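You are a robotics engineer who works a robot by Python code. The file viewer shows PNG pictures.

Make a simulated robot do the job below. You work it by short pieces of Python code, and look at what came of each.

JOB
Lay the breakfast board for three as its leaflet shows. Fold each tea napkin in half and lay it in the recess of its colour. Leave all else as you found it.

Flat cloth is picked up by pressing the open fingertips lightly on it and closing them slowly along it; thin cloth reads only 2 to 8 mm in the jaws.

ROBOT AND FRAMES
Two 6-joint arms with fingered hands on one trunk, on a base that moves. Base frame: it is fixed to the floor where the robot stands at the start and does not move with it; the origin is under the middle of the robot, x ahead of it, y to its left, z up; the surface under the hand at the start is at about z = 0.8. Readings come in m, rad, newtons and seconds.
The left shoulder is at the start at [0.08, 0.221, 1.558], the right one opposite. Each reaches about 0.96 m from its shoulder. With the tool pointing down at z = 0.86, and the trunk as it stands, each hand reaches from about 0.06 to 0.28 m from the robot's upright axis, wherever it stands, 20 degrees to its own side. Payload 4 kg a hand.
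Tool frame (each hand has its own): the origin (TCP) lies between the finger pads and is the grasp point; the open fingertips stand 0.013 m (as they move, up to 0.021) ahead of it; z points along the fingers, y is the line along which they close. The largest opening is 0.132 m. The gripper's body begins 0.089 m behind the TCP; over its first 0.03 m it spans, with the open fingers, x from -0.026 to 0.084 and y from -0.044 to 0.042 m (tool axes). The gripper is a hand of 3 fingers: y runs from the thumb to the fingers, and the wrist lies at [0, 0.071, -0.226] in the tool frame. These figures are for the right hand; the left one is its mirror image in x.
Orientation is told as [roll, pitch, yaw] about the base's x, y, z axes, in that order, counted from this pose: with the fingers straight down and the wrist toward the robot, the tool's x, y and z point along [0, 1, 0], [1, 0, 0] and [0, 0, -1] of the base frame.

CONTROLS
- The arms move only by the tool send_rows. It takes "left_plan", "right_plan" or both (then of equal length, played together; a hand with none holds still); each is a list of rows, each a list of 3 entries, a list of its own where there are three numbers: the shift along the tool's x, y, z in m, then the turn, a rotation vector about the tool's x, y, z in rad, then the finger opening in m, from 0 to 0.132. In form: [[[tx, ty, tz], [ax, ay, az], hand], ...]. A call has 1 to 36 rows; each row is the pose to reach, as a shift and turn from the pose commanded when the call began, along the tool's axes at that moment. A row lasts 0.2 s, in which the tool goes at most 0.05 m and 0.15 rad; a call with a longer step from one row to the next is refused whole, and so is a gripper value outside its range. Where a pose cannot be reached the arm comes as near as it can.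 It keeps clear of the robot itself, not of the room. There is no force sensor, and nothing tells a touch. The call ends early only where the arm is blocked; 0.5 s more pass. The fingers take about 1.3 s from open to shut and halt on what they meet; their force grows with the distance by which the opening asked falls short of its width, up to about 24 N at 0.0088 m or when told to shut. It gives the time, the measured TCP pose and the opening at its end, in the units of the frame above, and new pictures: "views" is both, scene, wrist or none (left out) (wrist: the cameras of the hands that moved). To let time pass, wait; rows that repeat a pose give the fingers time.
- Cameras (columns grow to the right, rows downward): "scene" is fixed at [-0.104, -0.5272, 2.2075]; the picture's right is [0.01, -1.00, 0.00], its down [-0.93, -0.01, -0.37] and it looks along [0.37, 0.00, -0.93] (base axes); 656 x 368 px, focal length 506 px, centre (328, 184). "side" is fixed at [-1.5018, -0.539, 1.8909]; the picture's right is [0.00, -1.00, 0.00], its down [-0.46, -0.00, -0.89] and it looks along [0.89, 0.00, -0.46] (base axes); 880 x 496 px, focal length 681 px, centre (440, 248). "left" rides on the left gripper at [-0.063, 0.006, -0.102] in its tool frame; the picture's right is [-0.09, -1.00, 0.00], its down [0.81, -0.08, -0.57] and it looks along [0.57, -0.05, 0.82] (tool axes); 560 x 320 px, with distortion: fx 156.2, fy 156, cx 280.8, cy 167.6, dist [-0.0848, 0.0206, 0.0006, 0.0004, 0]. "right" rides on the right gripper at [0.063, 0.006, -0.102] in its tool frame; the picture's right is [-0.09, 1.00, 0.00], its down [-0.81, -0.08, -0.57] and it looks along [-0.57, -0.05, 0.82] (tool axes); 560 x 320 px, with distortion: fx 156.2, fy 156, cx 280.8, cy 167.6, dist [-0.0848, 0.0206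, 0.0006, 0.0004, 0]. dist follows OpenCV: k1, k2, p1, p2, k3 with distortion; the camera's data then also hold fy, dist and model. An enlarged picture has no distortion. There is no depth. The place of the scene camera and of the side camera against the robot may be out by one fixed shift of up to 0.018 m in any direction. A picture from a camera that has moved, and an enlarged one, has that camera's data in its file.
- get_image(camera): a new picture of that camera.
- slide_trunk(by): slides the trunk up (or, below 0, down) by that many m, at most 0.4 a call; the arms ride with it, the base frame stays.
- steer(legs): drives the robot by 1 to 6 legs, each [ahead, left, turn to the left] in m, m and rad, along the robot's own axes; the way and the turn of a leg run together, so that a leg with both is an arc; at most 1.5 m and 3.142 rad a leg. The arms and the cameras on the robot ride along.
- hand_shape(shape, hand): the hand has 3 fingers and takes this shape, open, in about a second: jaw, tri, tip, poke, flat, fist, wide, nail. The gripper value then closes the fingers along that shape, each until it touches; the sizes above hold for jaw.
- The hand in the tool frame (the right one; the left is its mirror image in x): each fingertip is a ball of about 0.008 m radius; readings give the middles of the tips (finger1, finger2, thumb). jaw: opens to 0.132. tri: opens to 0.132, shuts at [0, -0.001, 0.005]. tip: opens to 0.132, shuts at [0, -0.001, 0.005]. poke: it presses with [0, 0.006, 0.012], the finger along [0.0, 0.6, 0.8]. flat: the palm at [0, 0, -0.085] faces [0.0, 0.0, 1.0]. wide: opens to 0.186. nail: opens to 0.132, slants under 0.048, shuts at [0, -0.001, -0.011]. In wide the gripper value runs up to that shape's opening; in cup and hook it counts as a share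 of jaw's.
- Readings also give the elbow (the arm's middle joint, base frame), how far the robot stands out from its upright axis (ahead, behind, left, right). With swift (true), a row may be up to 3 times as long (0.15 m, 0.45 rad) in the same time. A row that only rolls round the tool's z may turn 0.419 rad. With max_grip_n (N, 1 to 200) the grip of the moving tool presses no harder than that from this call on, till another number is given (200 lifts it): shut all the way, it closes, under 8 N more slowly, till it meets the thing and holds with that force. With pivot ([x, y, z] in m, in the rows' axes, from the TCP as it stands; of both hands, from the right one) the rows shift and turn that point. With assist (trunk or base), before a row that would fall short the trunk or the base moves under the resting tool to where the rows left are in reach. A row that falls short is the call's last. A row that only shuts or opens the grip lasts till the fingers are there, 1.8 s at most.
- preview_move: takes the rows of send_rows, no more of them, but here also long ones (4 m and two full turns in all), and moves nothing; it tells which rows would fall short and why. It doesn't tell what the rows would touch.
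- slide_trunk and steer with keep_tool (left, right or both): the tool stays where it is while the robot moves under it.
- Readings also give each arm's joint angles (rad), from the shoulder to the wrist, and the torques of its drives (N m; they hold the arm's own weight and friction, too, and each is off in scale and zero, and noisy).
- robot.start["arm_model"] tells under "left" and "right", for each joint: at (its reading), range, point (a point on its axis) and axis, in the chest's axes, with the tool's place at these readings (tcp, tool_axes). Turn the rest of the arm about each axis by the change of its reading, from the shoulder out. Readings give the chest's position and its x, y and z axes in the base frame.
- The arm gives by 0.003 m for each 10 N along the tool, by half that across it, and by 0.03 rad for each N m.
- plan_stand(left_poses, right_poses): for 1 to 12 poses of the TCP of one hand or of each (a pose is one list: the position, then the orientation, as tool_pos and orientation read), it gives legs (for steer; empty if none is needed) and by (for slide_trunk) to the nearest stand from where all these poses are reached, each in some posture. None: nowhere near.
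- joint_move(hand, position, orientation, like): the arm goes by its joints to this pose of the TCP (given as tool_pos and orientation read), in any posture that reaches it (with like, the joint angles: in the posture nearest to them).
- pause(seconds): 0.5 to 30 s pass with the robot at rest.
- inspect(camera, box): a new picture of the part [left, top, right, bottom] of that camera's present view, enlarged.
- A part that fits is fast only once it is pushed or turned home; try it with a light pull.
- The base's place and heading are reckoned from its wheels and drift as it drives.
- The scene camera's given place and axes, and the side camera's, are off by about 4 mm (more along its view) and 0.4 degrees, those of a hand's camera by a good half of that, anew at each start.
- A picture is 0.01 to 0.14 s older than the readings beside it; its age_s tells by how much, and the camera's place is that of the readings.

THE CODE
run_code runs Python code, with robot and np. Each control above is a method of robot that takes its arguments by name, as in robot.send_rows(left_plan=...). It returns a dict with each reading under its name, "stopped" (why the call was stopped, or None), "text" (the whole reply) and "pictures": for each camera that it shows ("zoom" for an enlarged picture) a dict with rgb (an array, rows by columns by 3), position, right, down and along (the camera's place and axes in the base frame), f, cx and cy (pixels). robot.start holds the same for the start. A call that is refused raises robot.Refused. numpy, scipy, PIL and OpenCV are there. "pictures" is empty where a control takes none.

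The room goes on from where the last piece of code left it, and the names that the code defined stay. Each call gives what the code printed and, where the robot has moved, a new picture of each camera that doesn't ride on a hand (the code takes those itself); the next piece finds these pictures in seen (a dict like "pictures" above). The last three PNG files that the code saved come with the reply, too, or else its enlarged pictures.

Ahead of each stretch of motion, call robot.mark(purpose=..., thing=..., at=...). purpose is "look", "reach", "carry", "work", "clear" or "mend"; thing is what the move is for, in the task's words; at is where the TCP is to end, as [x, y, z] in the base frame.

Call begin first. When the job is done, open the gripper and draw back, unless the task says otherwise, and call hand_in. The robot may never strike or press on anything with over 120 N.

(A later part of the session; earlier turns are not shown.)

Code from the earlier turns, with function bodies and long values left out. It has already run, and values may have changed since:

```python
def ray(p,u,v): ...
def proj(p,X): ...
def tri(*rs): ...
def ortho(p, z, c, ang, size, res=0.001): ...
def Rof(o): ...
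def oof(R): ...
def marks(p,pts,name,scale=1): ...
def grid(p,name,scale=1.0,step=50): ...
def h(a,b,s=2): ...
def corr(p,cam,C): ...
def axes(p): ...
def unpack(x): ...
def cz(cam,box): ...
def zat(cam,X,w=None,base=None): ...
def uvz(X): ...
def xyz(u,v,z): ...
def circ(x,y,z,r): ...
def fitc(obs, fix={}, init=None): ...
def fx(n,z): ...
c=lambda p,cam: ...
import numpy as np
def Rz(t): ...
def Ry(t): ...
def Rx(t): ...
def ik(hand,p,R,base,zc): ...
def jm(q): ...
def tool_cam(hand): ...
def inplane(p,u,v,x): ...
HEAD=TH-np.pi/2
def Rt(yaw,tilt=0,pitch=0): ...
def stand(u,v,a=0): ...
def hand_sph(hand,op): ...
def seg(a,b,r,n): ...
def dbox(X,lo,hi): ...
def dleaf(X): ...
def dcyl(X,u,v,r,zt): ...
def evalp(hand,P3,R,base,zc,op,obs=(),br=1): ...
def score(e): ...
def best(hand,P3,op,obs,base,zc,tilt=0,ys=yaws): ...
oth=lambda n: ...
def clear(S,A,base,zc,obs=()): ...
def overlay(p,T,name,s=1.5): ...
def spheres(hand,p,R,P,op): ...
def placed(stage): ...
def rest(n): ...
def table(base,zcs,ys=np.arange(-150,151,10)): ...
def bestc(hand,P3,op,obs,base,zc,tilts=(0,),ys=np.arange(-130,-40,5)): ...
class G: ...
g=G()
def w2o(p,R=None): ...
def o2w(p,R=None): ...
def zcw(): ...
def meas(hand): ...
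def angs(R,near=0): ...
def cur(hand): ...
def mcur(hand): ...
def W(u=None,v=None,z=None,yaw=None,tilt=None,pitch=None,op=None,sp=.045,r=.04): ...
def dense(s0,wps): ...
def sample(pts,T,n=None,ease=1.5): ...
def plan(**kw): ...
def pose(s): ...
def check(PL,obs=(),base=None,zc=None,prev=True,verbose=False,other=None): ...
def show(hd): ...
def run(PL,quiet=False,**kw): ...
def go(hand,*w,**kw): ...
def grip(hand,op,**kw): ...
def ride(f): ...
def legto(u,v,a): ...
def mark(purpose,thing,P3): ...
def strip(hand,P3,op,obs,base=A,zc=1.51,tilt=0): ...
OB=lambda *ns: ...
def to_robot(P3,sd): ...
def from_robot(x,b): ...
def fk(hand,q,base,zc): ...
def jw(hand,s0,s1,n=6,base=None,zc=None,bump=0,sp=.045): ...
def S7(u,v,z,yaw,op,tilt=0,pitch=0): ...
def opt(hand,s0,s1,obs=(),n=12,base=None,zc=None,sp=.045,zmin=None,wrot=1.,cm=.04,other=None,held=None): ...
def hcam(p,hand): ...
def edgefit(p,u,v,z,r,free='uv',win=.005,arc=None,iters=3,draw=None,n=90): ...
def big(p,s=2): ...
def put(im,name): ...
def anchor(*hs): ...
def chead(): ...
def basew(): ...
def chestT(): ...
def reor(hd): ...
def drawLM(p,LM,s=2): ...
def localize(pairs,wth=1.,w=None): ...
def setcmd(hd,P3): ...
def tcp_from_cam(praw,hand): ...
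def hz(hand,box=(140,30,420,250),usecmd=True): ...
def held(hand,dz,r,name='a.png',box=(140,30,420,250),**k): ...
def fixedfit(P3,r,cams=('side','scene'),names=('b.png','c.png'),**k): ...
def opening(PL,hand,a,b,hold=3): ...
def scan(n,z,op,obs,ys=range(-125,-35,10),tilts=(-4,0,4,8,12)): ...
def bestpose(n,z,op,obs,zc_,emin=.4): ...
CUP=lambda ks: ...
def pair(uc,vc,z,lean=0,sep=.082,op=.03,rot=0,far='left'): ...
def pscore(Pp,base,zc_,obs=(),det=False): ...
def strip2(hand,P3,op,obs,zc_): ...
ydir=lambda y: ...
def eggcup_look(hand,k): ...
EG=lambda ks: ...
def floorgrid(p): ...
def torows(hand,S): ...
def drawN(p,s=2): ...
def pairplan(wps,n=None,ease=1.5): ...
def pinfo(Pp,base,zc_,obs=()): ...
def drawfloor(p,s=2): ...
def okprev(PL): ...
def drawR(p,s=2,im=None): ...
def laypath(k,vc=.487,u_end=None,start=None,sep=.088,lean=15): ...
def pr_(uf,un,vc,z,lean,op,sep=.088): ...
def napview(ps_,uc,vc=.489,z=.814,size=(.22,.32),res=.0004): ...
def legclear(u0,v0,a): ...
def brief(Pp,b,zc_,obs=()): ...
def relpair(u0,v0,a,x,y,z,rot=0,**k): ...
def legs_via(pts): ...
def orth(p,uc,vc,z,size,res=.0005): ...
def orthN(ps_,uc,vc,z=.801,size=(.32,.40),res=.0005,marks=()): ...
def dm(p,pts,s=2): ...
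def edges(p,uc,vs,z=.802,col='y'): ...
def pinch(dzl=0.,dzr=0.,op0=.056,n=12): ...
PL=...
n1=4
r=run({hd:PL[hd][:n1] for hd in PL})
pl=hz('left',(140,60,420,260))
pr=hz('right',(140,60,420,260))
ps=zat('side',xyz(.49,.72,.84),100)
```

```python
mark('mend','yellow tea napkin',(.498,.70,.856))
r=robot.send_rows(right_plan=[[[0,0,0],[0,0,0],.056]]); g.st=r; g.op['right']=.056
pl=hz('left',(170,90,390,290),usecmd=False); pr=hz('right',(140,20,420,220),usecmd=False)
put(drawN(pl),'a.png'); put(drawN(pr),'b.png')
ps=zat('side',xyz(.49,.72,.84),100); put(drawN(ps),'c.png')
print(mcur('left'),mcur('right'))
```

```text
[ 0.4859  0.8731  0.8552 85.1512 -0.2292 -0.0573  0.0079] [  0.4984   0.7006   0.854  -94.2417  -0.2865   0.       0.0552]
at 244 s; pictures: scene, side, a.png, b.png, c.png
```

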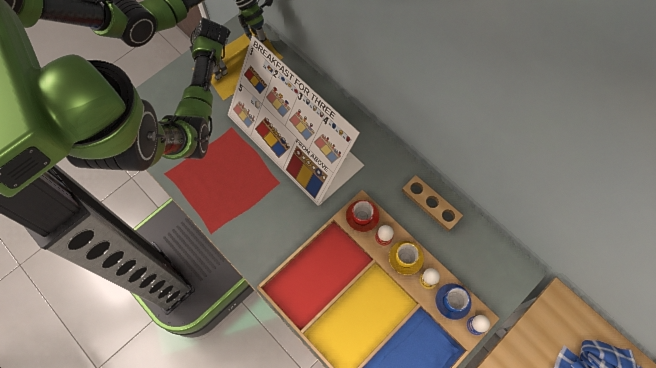

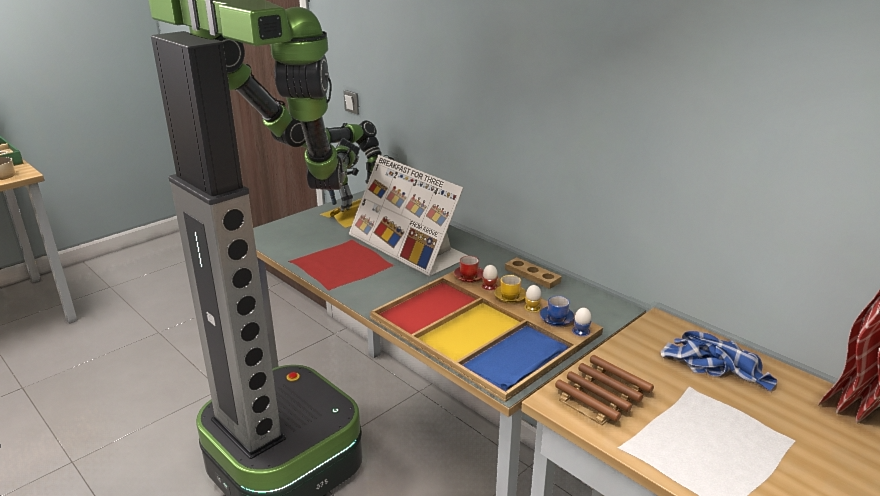

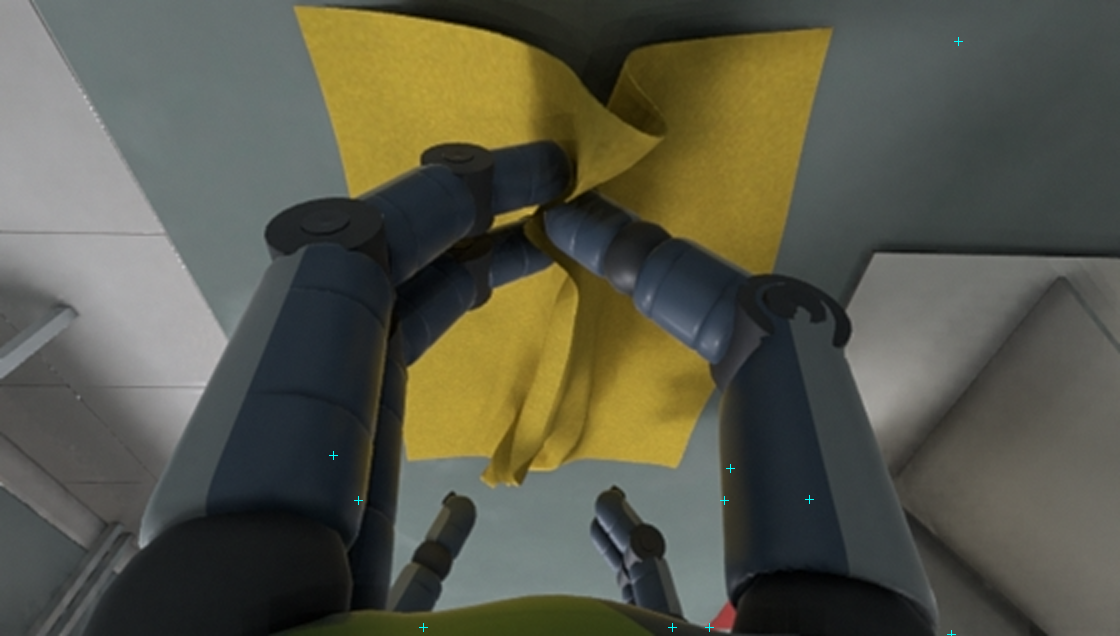

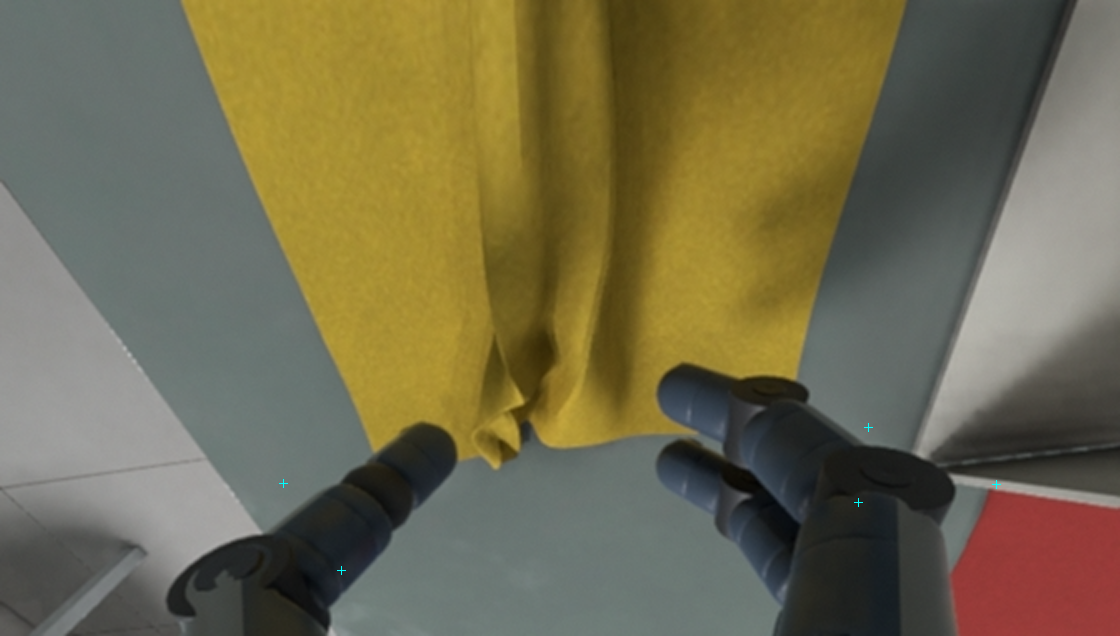

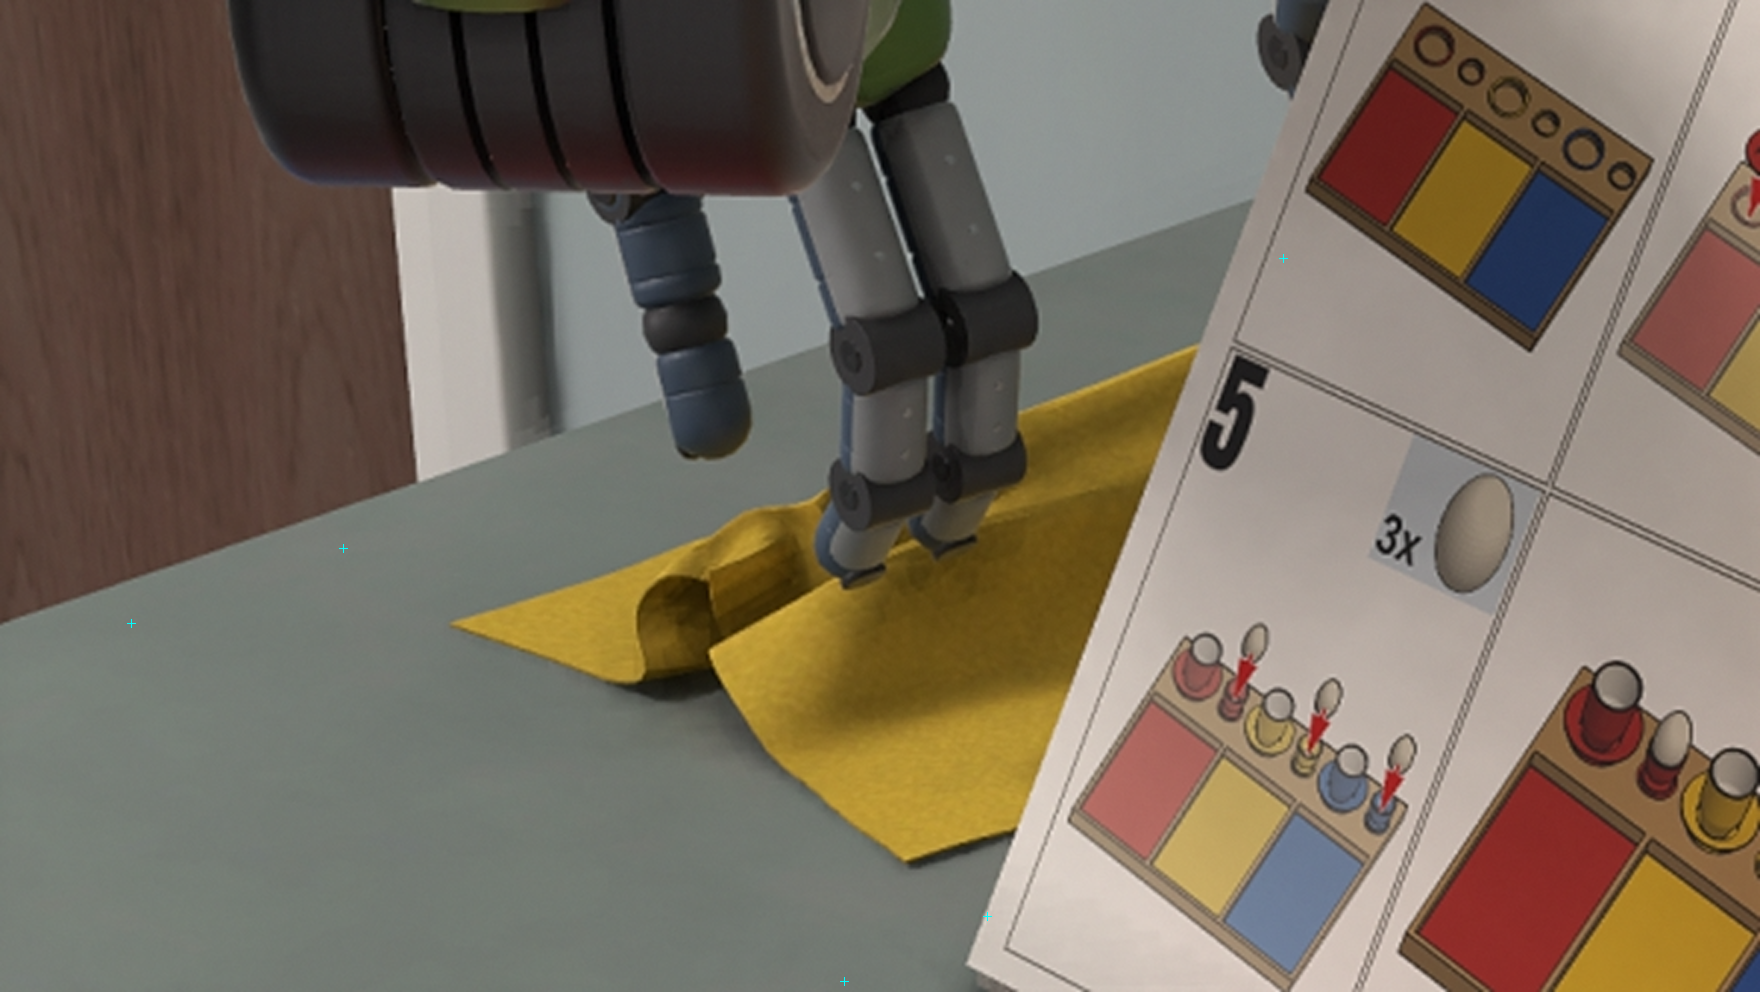

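```python
pl=hz('left',(170,90,390,290),usecmd=False); pr=hz('right',(130,0,430,200),usecmd=False)
ml,mr=mcur('left'),mcur('right')
mk=[tuple(ml[:2]),tuple(mr[:2])]
put(orthN([pl,pr],.49,.795,z=.802,size=(.32,.32),res=.0004,marks=mk),'a.png')
edges(pr,.49,[.78,.76,.75,.73,.72,.71,.70,.69])
pr0=hz('right',(140,20,420,220),usecmd=False); pl0=pl
for nm,a,b,c in [('nearL corner',None,(408,460),(452,624)),('nearR corner',None,(677,467),(905,861)),('right ridge end',(548,447),(548,468),(710,654)),('left pleat foot',(470,457),(484,457),(637,682))]:
    rs=[ray(pl0,*h(*b)),ray(ps,*h(*c))]+([ray(pr0,*h(*a))] if a else [])
    X,e=tri(*rs); print(nm,uvz(X),np.round(e,4))
```

```text
v 0.780 left 0.5765 right 0.3975 mid 0.4870 w 0.1790
  v 0.760 left 0.5775 right 0.4010 mid 0.4893 w 0.1765
  v 0.750 left 0.5775 right 0.4030 mid 0.4902 w 0.1745
  v 0.730 left 0.5780 right 0.4065 mid 0.4922 w 0.1715
  v 0.720 left 0.5780 right 0.4080 mid 0.4930 w 0.1700
  v 0.710 left 0.5780 right 0.4095 mid 0.4937 w 0.1685
  v 0.700 left 0.5780 right 0.4100 mid 0.4940 w 0.1680
  v 0.690 left 0.5790 right 0.4110 mid 0.4950 w 0.1680
nearL corner [0.5805 0.6646 0.8002] [0.0013 0.0013]
nearR corner [0.4138 0.6602 0.8015] [0.001 0.001]
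right ridge end [0.5004 0.6771 0.8141] [0.0063 0.0005 0.006 ]
left pleat foot [0.534  0.6742 0.8027] [0.002  0.0073 0.0069]
at 245 s; pictures: a.png
```

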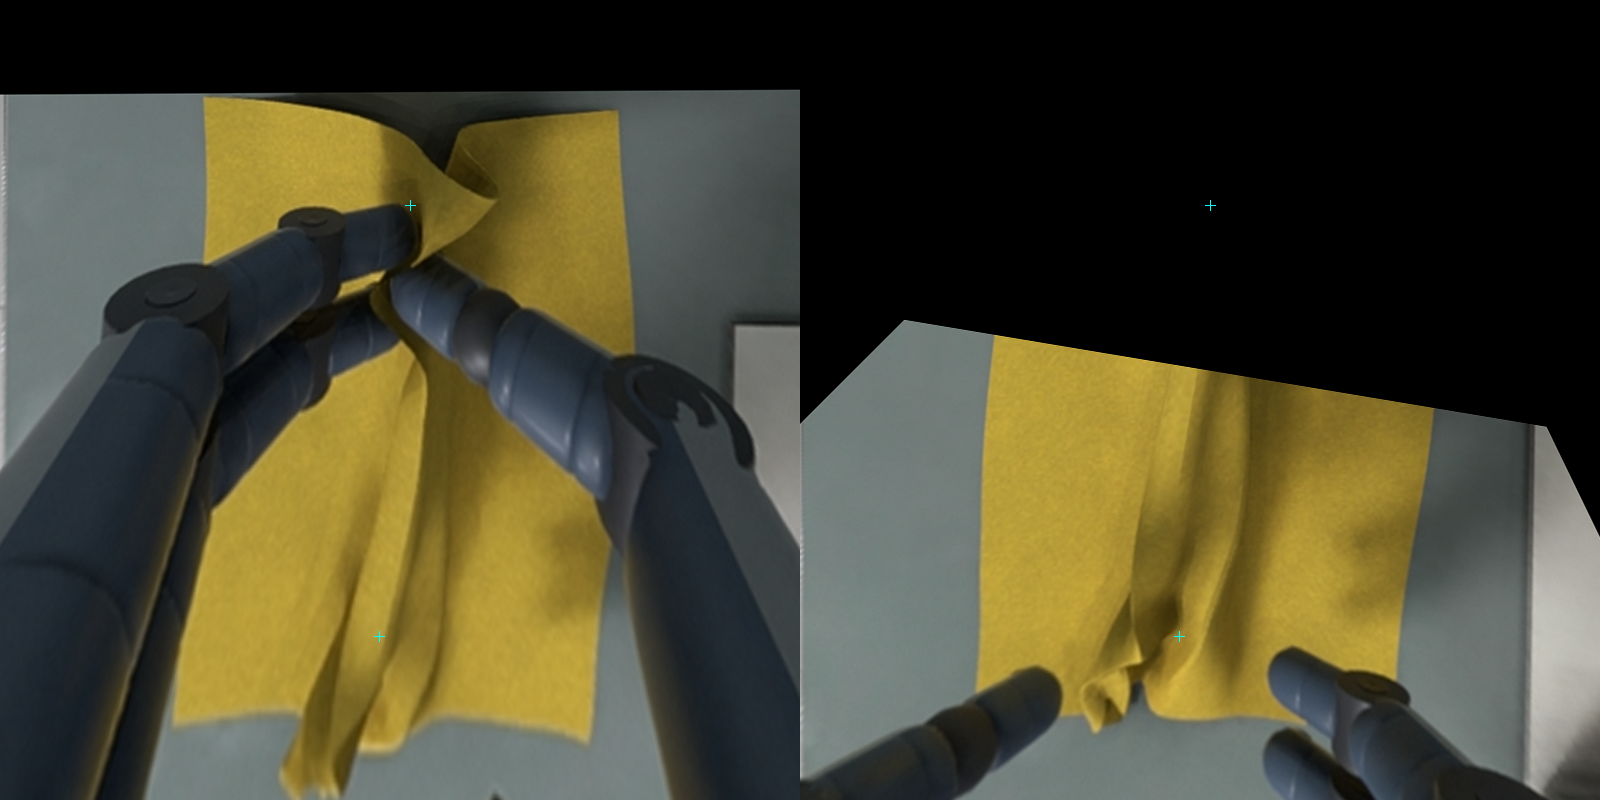

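```python
anchor()
PL=plan(right=[W(.506,.702,.824,-95,op=.052,sp=.015,r=.004),W(z=.8115,sp=.005)],left=[W(.486,.869,.85,sp=.003)])
check(PL)
mark('mend','yellow tea napkin',(.506,.702,.8115))
r=run(PL); print(r['right_joint torques'])
pr=hz('right',(140,20,420,220),usecmd=False); put(drawN(pr),'b.png')
ps=zat('side',xyz(.49,.72,.84),100); put(drawN(ps),'c.png')
```

```text
left 6 rows {'wall': (11, 1), 'leaf': (133, 6), 'table': (105, 6), 'col': (178, 6), 'obj': (1000, 1)} jm [1.81 1.62 0.85 2.17 0.46 1.61] |q6|min 1.54 dq 0.00
right 6 rows {'wall': (183, 4), 'leaf': (38, 6), 'table': (71, 6), 'col': (86, 1), 'obj': (1000, 1)} jm [1.13 1.52 0.94 2.28 0.96 0.79] |q6|min 0.92 dq 0.06
arm-arm 23 mm row 1
preview: every row is in reach
right meas [  0.5083   0.7032   0.8154 -94.816   -0.4584  -0.1719   0.052 ] err [ 0.0023  0.0012  0.0039  0.184  -0.4584 -0.1719] 
   tips [[0.0123, 0.0337, 0.0048], [-0.0125, 0.0337, 0.0048], [-0.0004, -0.0346, 0.0034]] q [-0.747, 0.424, 0.0, 0.963, 0.581, -0.923, 2.152] zc 1.4682
left meas [ 0.4848  0.8685  0.8502 85.1512 -0.2292 -0.0573  0.0079] err [-0.0012 -0.0005  0.0002 -0.6469 -0.2292 -0.0573] 
   tips [[-0.0124, 0.0061, 0.0021], [0.0117, 0.0086, 0.0034], [-0.0003, -0.0037, -0.0007]] q [0.056, 0.536, 0.0, 0.887, 0.689, -1.539, 1.368] zc 1.4682
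[0.0, 22.24, 0.54, 5.54, 0.13, 0.37, 0.05]
at 248 s; pictures: scene, side, b.png, c.png
```

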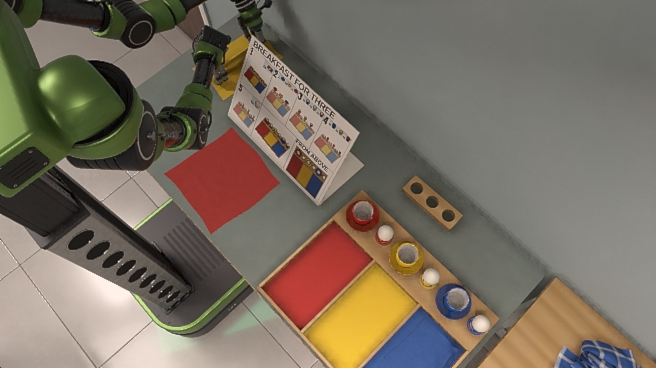

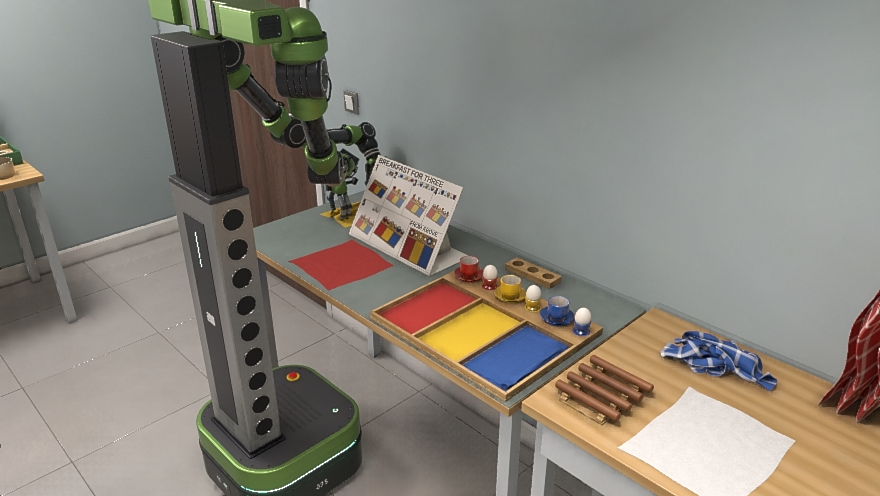

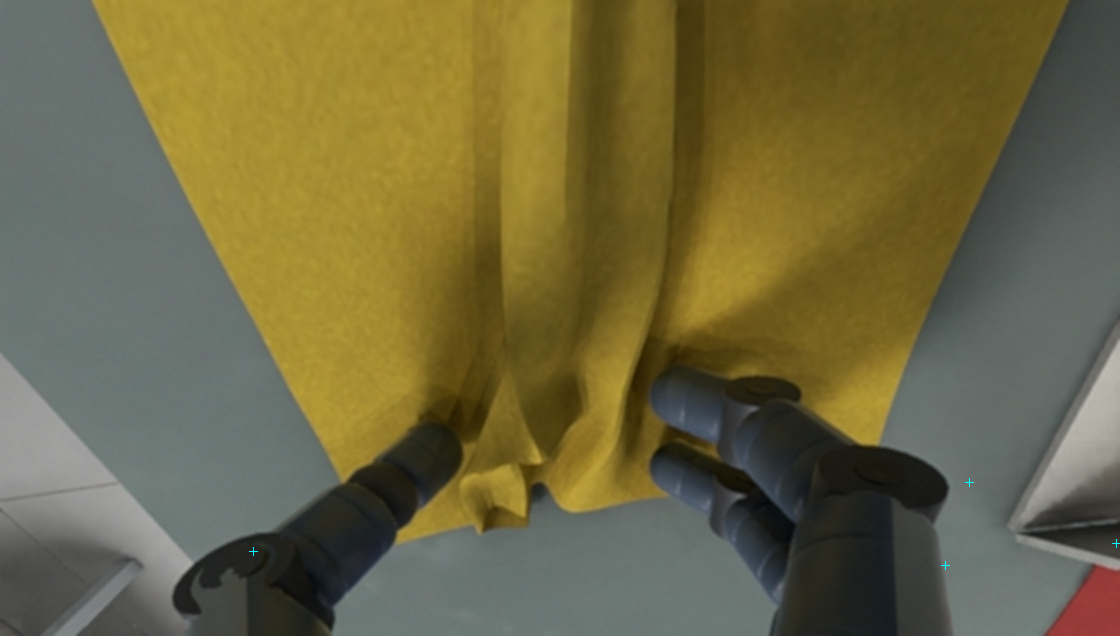

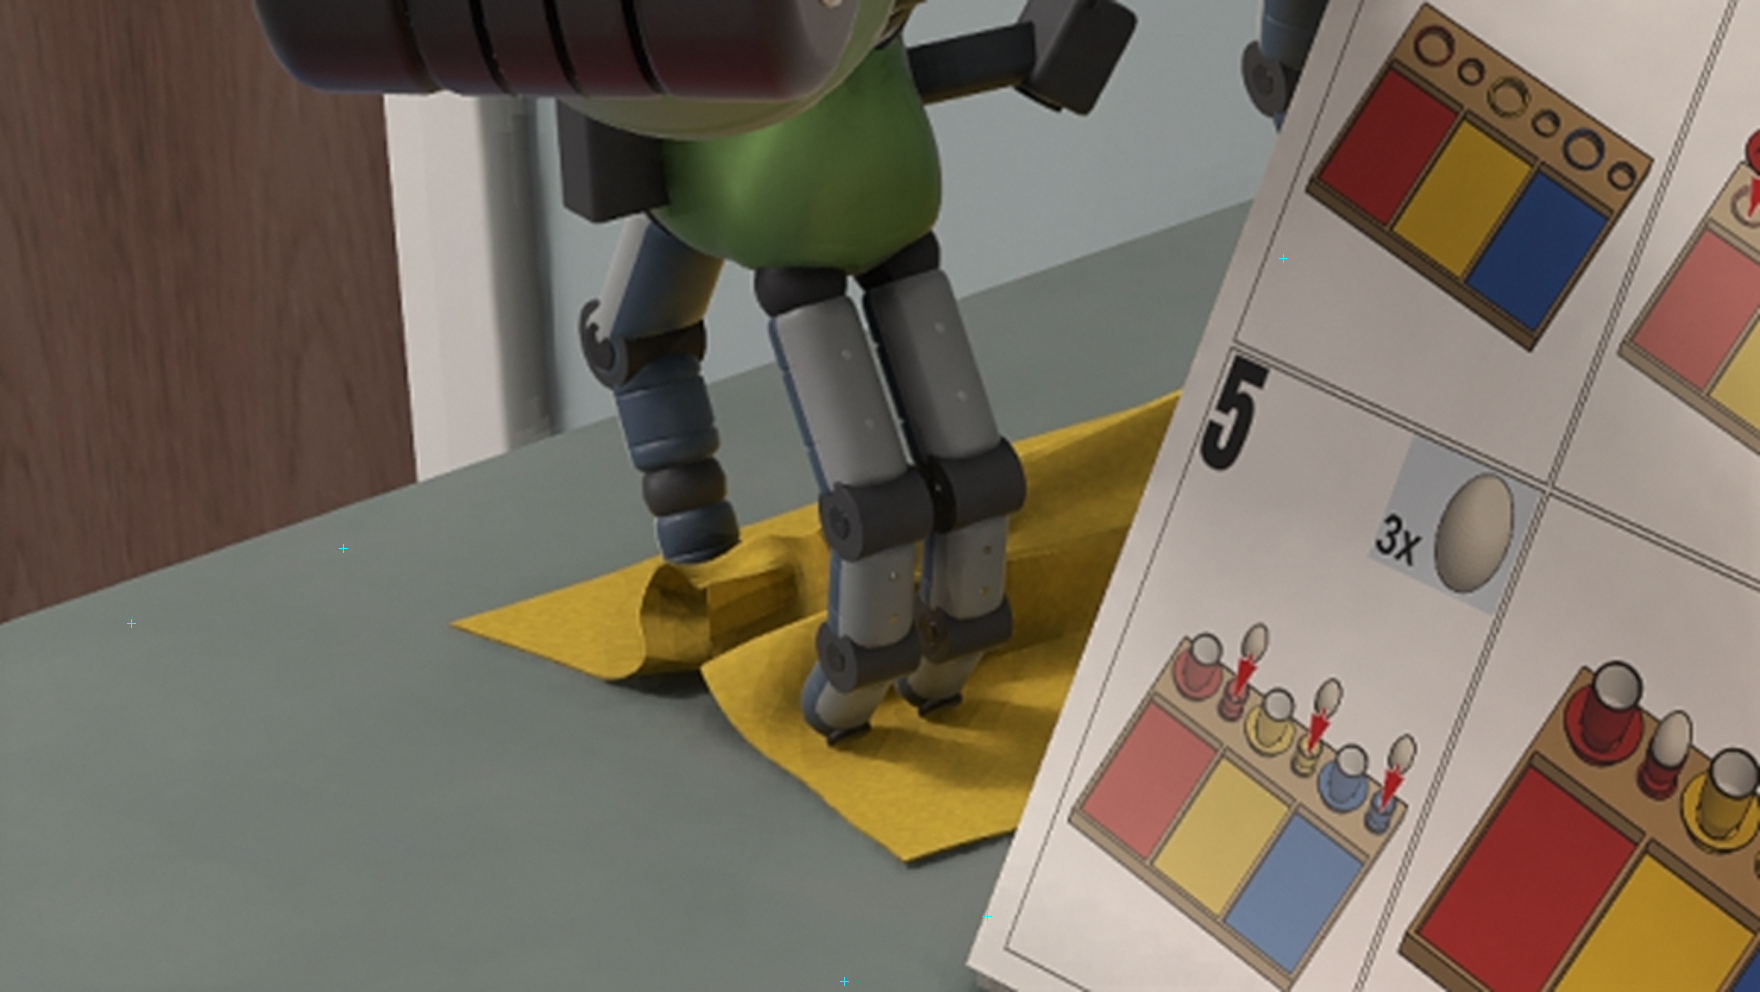

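```python
def rows_rel(hd,seq):
    """seq: list of (du,dv,dz,op) from the present command"""
    P0,R0=g.cmd[hd]; c=cur(hd); rows=[]
    for du,dv,dz,op in seq:
        Pn=w2o(xyz(c[0]+du,c[1]+dv,c[2]+dz)); rows.append([[float(x) for x in R0.T@(Pn-P0)],[0,0,0],float(op)])
    return rows,(Pn,R0),float(op)
def run_rel(**kw):
    P={};E={}
    for hd,seq in kw.items(): P[hd+'_plan'],c,o=rows_rel(hd,seq); E[hd]=(c,o)
    r=robot.send_rows(**P); g.st=r
    for hd,(c,o) in E.items(): g.cmd[hd]=c; g.op[hd]=o
    for hd in kw: print(hd,mcur(hd),r[hd+'_joint torques'])
    assert not r['stopped'],r['text']
    return r
ops=[.052]+list(np.linspace(.052,.132,9)[1:]); n=len(ops)
r=run_rel(right=[(-.001,0,-.0028,o) for o in ops],left=[(0,-.004*i/(n-1),-.005*i/(n-1),0) for i in range(n)])
pl=hz('left',(170,90,390,290),usecmd=False); put(drawN(pl),'a.png')
pr=hz('right',(110,20,450,220),usecmd=False); put(drawN(pr),'b.png')
ps=zat('side',xyz(.49,.72,.84),100); put(drawN(ps),'c.png')
```

```text
right [  0.5057   0.7028   0.8131 -94.7576  -0.2292  -0.0573   0.1318] [-0.34, 18.03, 0.68, 3.12, -0.07, -0.13, 0.18]
left [ 0.485   0.8658  0.8448 85.1512 -0.2292 -0.0573  0.0079] [0.0, 19.56, -0.37, 6.51, 0.42, -0.17, -0.04]
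at 256 s; pictures: scene, side, a.png, b.png, c.png
```

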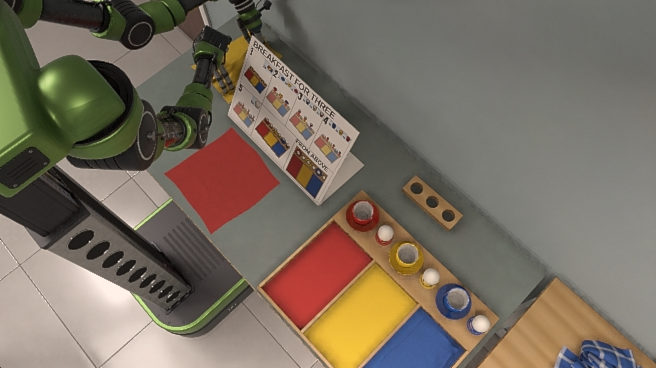

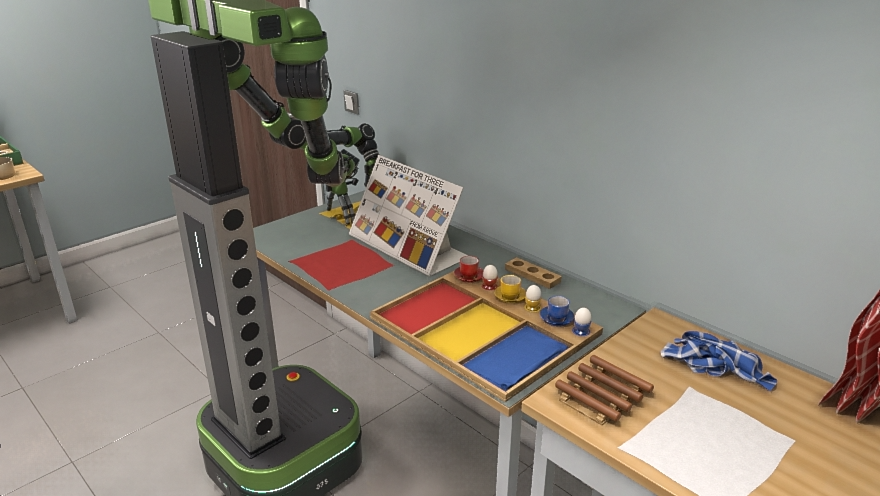

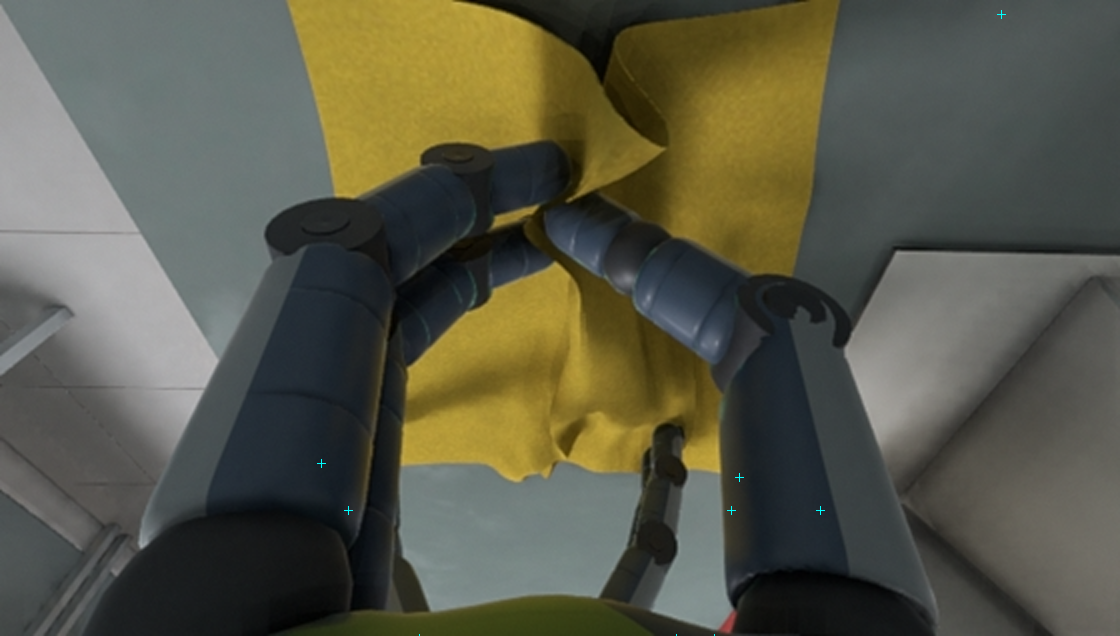

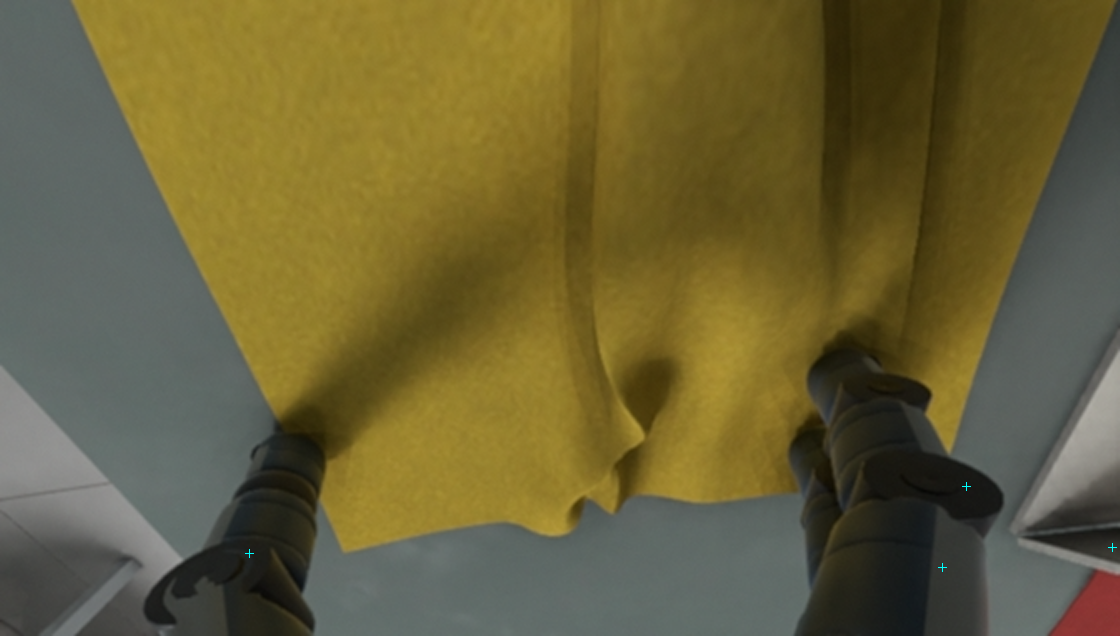

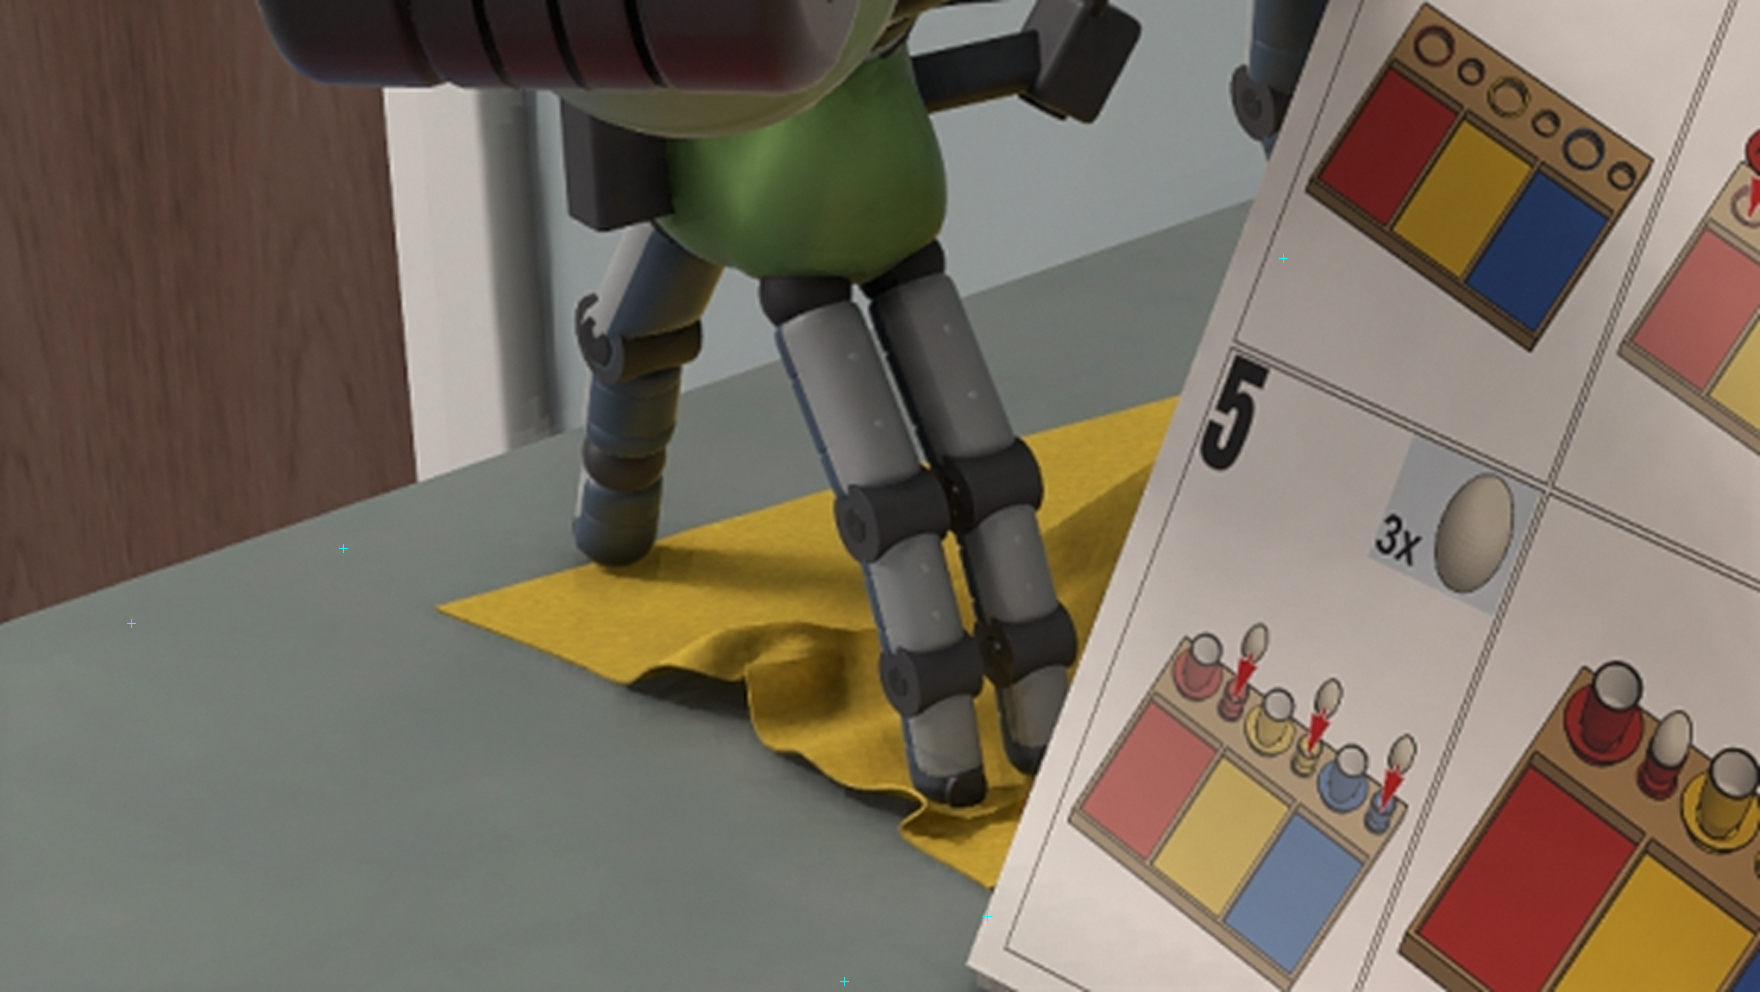

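```python
pl=hz('left',(150,70,410,290),usecmd=False); pr=hz('right',(110,0,450,200),usecmd=False)
ml,mr=mcur('left'),mcur('right')
mk=[tuple(ml[:2]),tuple(mr[:2]),(.568,.71),(.46,.70)]
put(orthN([pl,pr],.49,.795,z=.802,size=(.32,.32),res=.0004,marks=mk),'a.png')
edges(pr,.49,[.77,.76,.75,.74,.73,.72,.71,.70,.69,.68])
b=basew(); bu,bv=uvz([b[0],b[1],0])[:2]; ba=np.degrees(b[2]-HEAD); B=stand(bu,bv,ba)
for ur,op in ((.514,.092),(.534,.132),(.545,.132)):
    for ul in (.485,.5):
        Pp={'left':S7(ul,.866,.845,85.8,.008),'right':S7(ur,.703,.812,-95,op,0,-.7)}
        print(ur,ul,brief(Pp,B,zcw()))
print(r['right_fingertips'])
```

```text
v 0.770 left 0.5815 right 0.3915 mid 0.4865 w 0.1900
  v 0.760 left 0.5825 right 0.3915 mid 0.4870 w 0.1910
  v 0.750 left 0.5830 right 0.3920 mid 0.4875 w 0.1910
  v 0.740 left 0.5840 right 0.3920 mid 0.4880 w 0.1920
  v 0.730 left 0.5850 right 0.3920 mid 0.4885 w 0.1930
  v 0.720 left 0.5855 right 0.3920 mid 0.4888 w 0.1935
  v 0.710 left 0.5740 right 0.3920 mid 0.4830 w 0.1820
  v 0.700 left 0.5805 right 0.3915 mid 0.4860 w 0.1890
  v 0.690 left 0.5875 right 0.3910 mid 0.4893 w 0.1965
  v 0.680 left 0.5890 right 0.3905 mid 0.4897 w 0.1985
0.514 0.485 s18 aa20 el0.88/0.93
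0.514 0.5 s18 aa28 el0.87/0.93
0.534 0.485 s18 aa4 el0.88/0.84
0.534 0.5 s18 aa12 el0.87/0.84
0.545 0.485 s18 aa-3 el0.88/0.78
0.545 0.5 s18 aa3 el0.87/0.78
[[0.0121, 0.0775, 0.0034], [-0.0118, 0.0738, 0.0052], [0.0007, -0.0758, 0.0046]]
at 256 s; pictures: a.png
```

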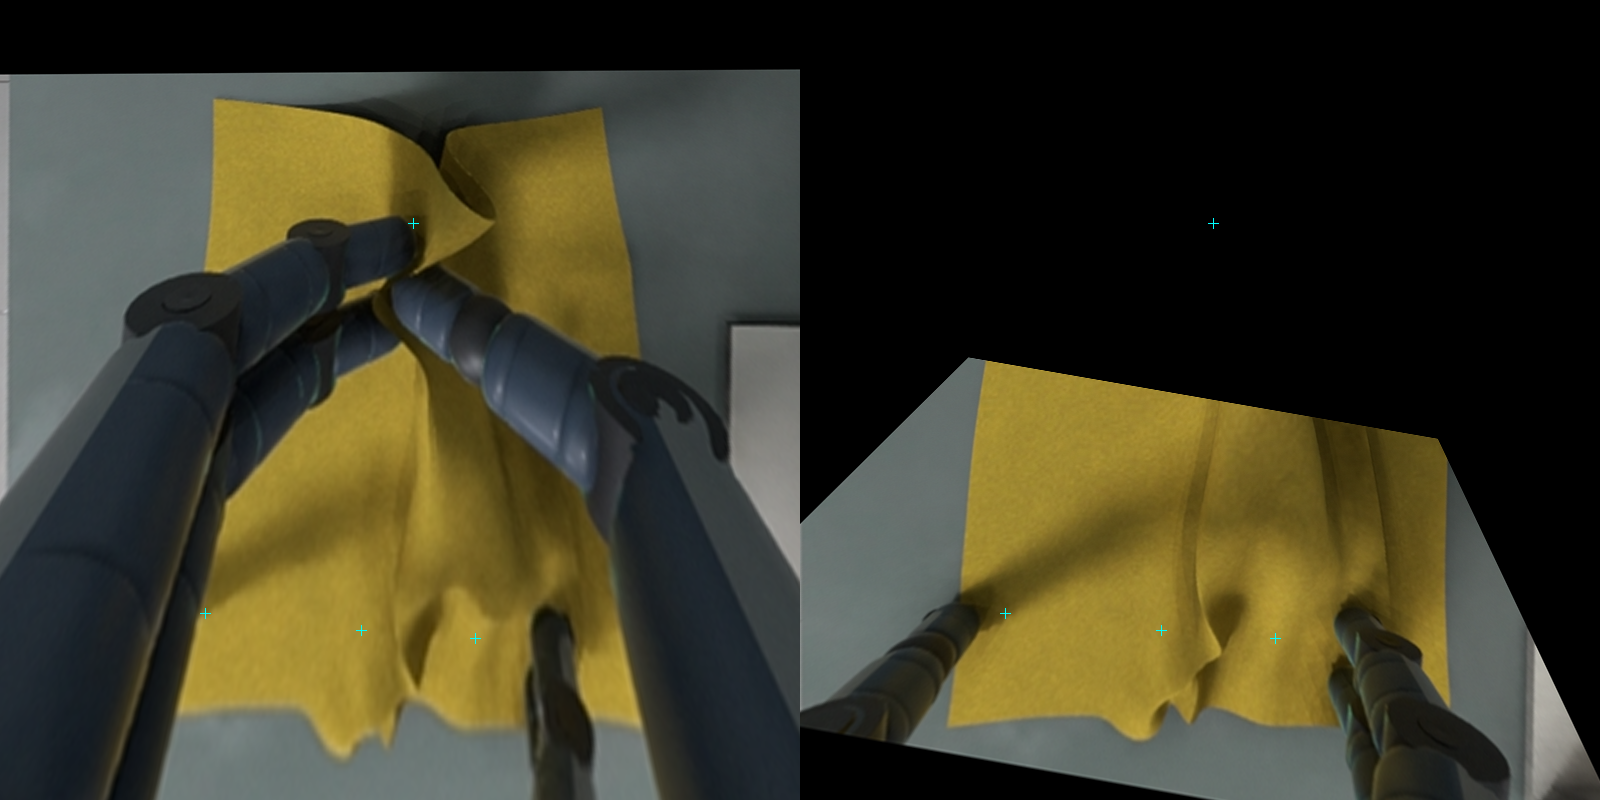

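```python
print(cur('right'),cur('left'))
c=cur('right'); zp=c[2]   # this command gave a light press
PL=plan(right=[W(.508,.703,zp+.02,op=.125,sp=.012,r=.004),W(.5145,.704,zp+.02,pitch=-.8,op=.095,sp=.004,r=.003),W(z=zp,sp=.008)])
check(PL)
print([np.round(cur('right'),4)])
r=run(PL); print(r['right_joint torques'],r['right_fingertips'])
pr=hz('right',(110,20,450,220),usecmd=False); put(drawN(pr),'b.png')
ps=zat('side',xyz(.49,.72,.84),100); put(drawN(ps),'c.png')
```

```text
[  0.505    0.702    0.8087 -95.       0.       0.       0.132 ] [ 0.486   0.865   0.845  85.7981  0.      0.      0.    ]
right 7 rows {'wall': (181, 5), 'leaf': (38, 1), 'table': (69, 7), 'col': (91, 2), 'obj': (1000, 1)} jm [1.11 1.56 0.87 2.28 1.04 0.81] |q6|min 0.90 dq 0.04
arm-arm 13 mm row 4
preview: every row is in reach
[array([  0.505 ,   0.702 ,   0.8087, -95.    ,   0.    ,   0.    ,
         0.132 ])]
right meas [  0.5133   0.7044   0.8138 -94.8732  -0.1719  -0.4011   0.0935] err [-0.0012  0.0004  0.0051  0.1268 -0.1719  0.3989] 
   tips [[0.0119, 0.0548, 0.0052], [-0.0117, 0.0557, 0.0054], [0.0003, -0.055, 0.0039]] q [-0.757, 0.457, 0.0, 0.906, 0.578, -0.901, 2.149] zc 1.4691
[-1.05, 18.67, 0.52, 2.17, 0.28, 0.52, 0.1] [[0.0119, 0.0548, 0.0052], [-0.0117, 0.0557, 0.0054], [0.0003, -0.055, 0.0039]]
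at 260 s; pictures: scene, side, b.png, c.png
```

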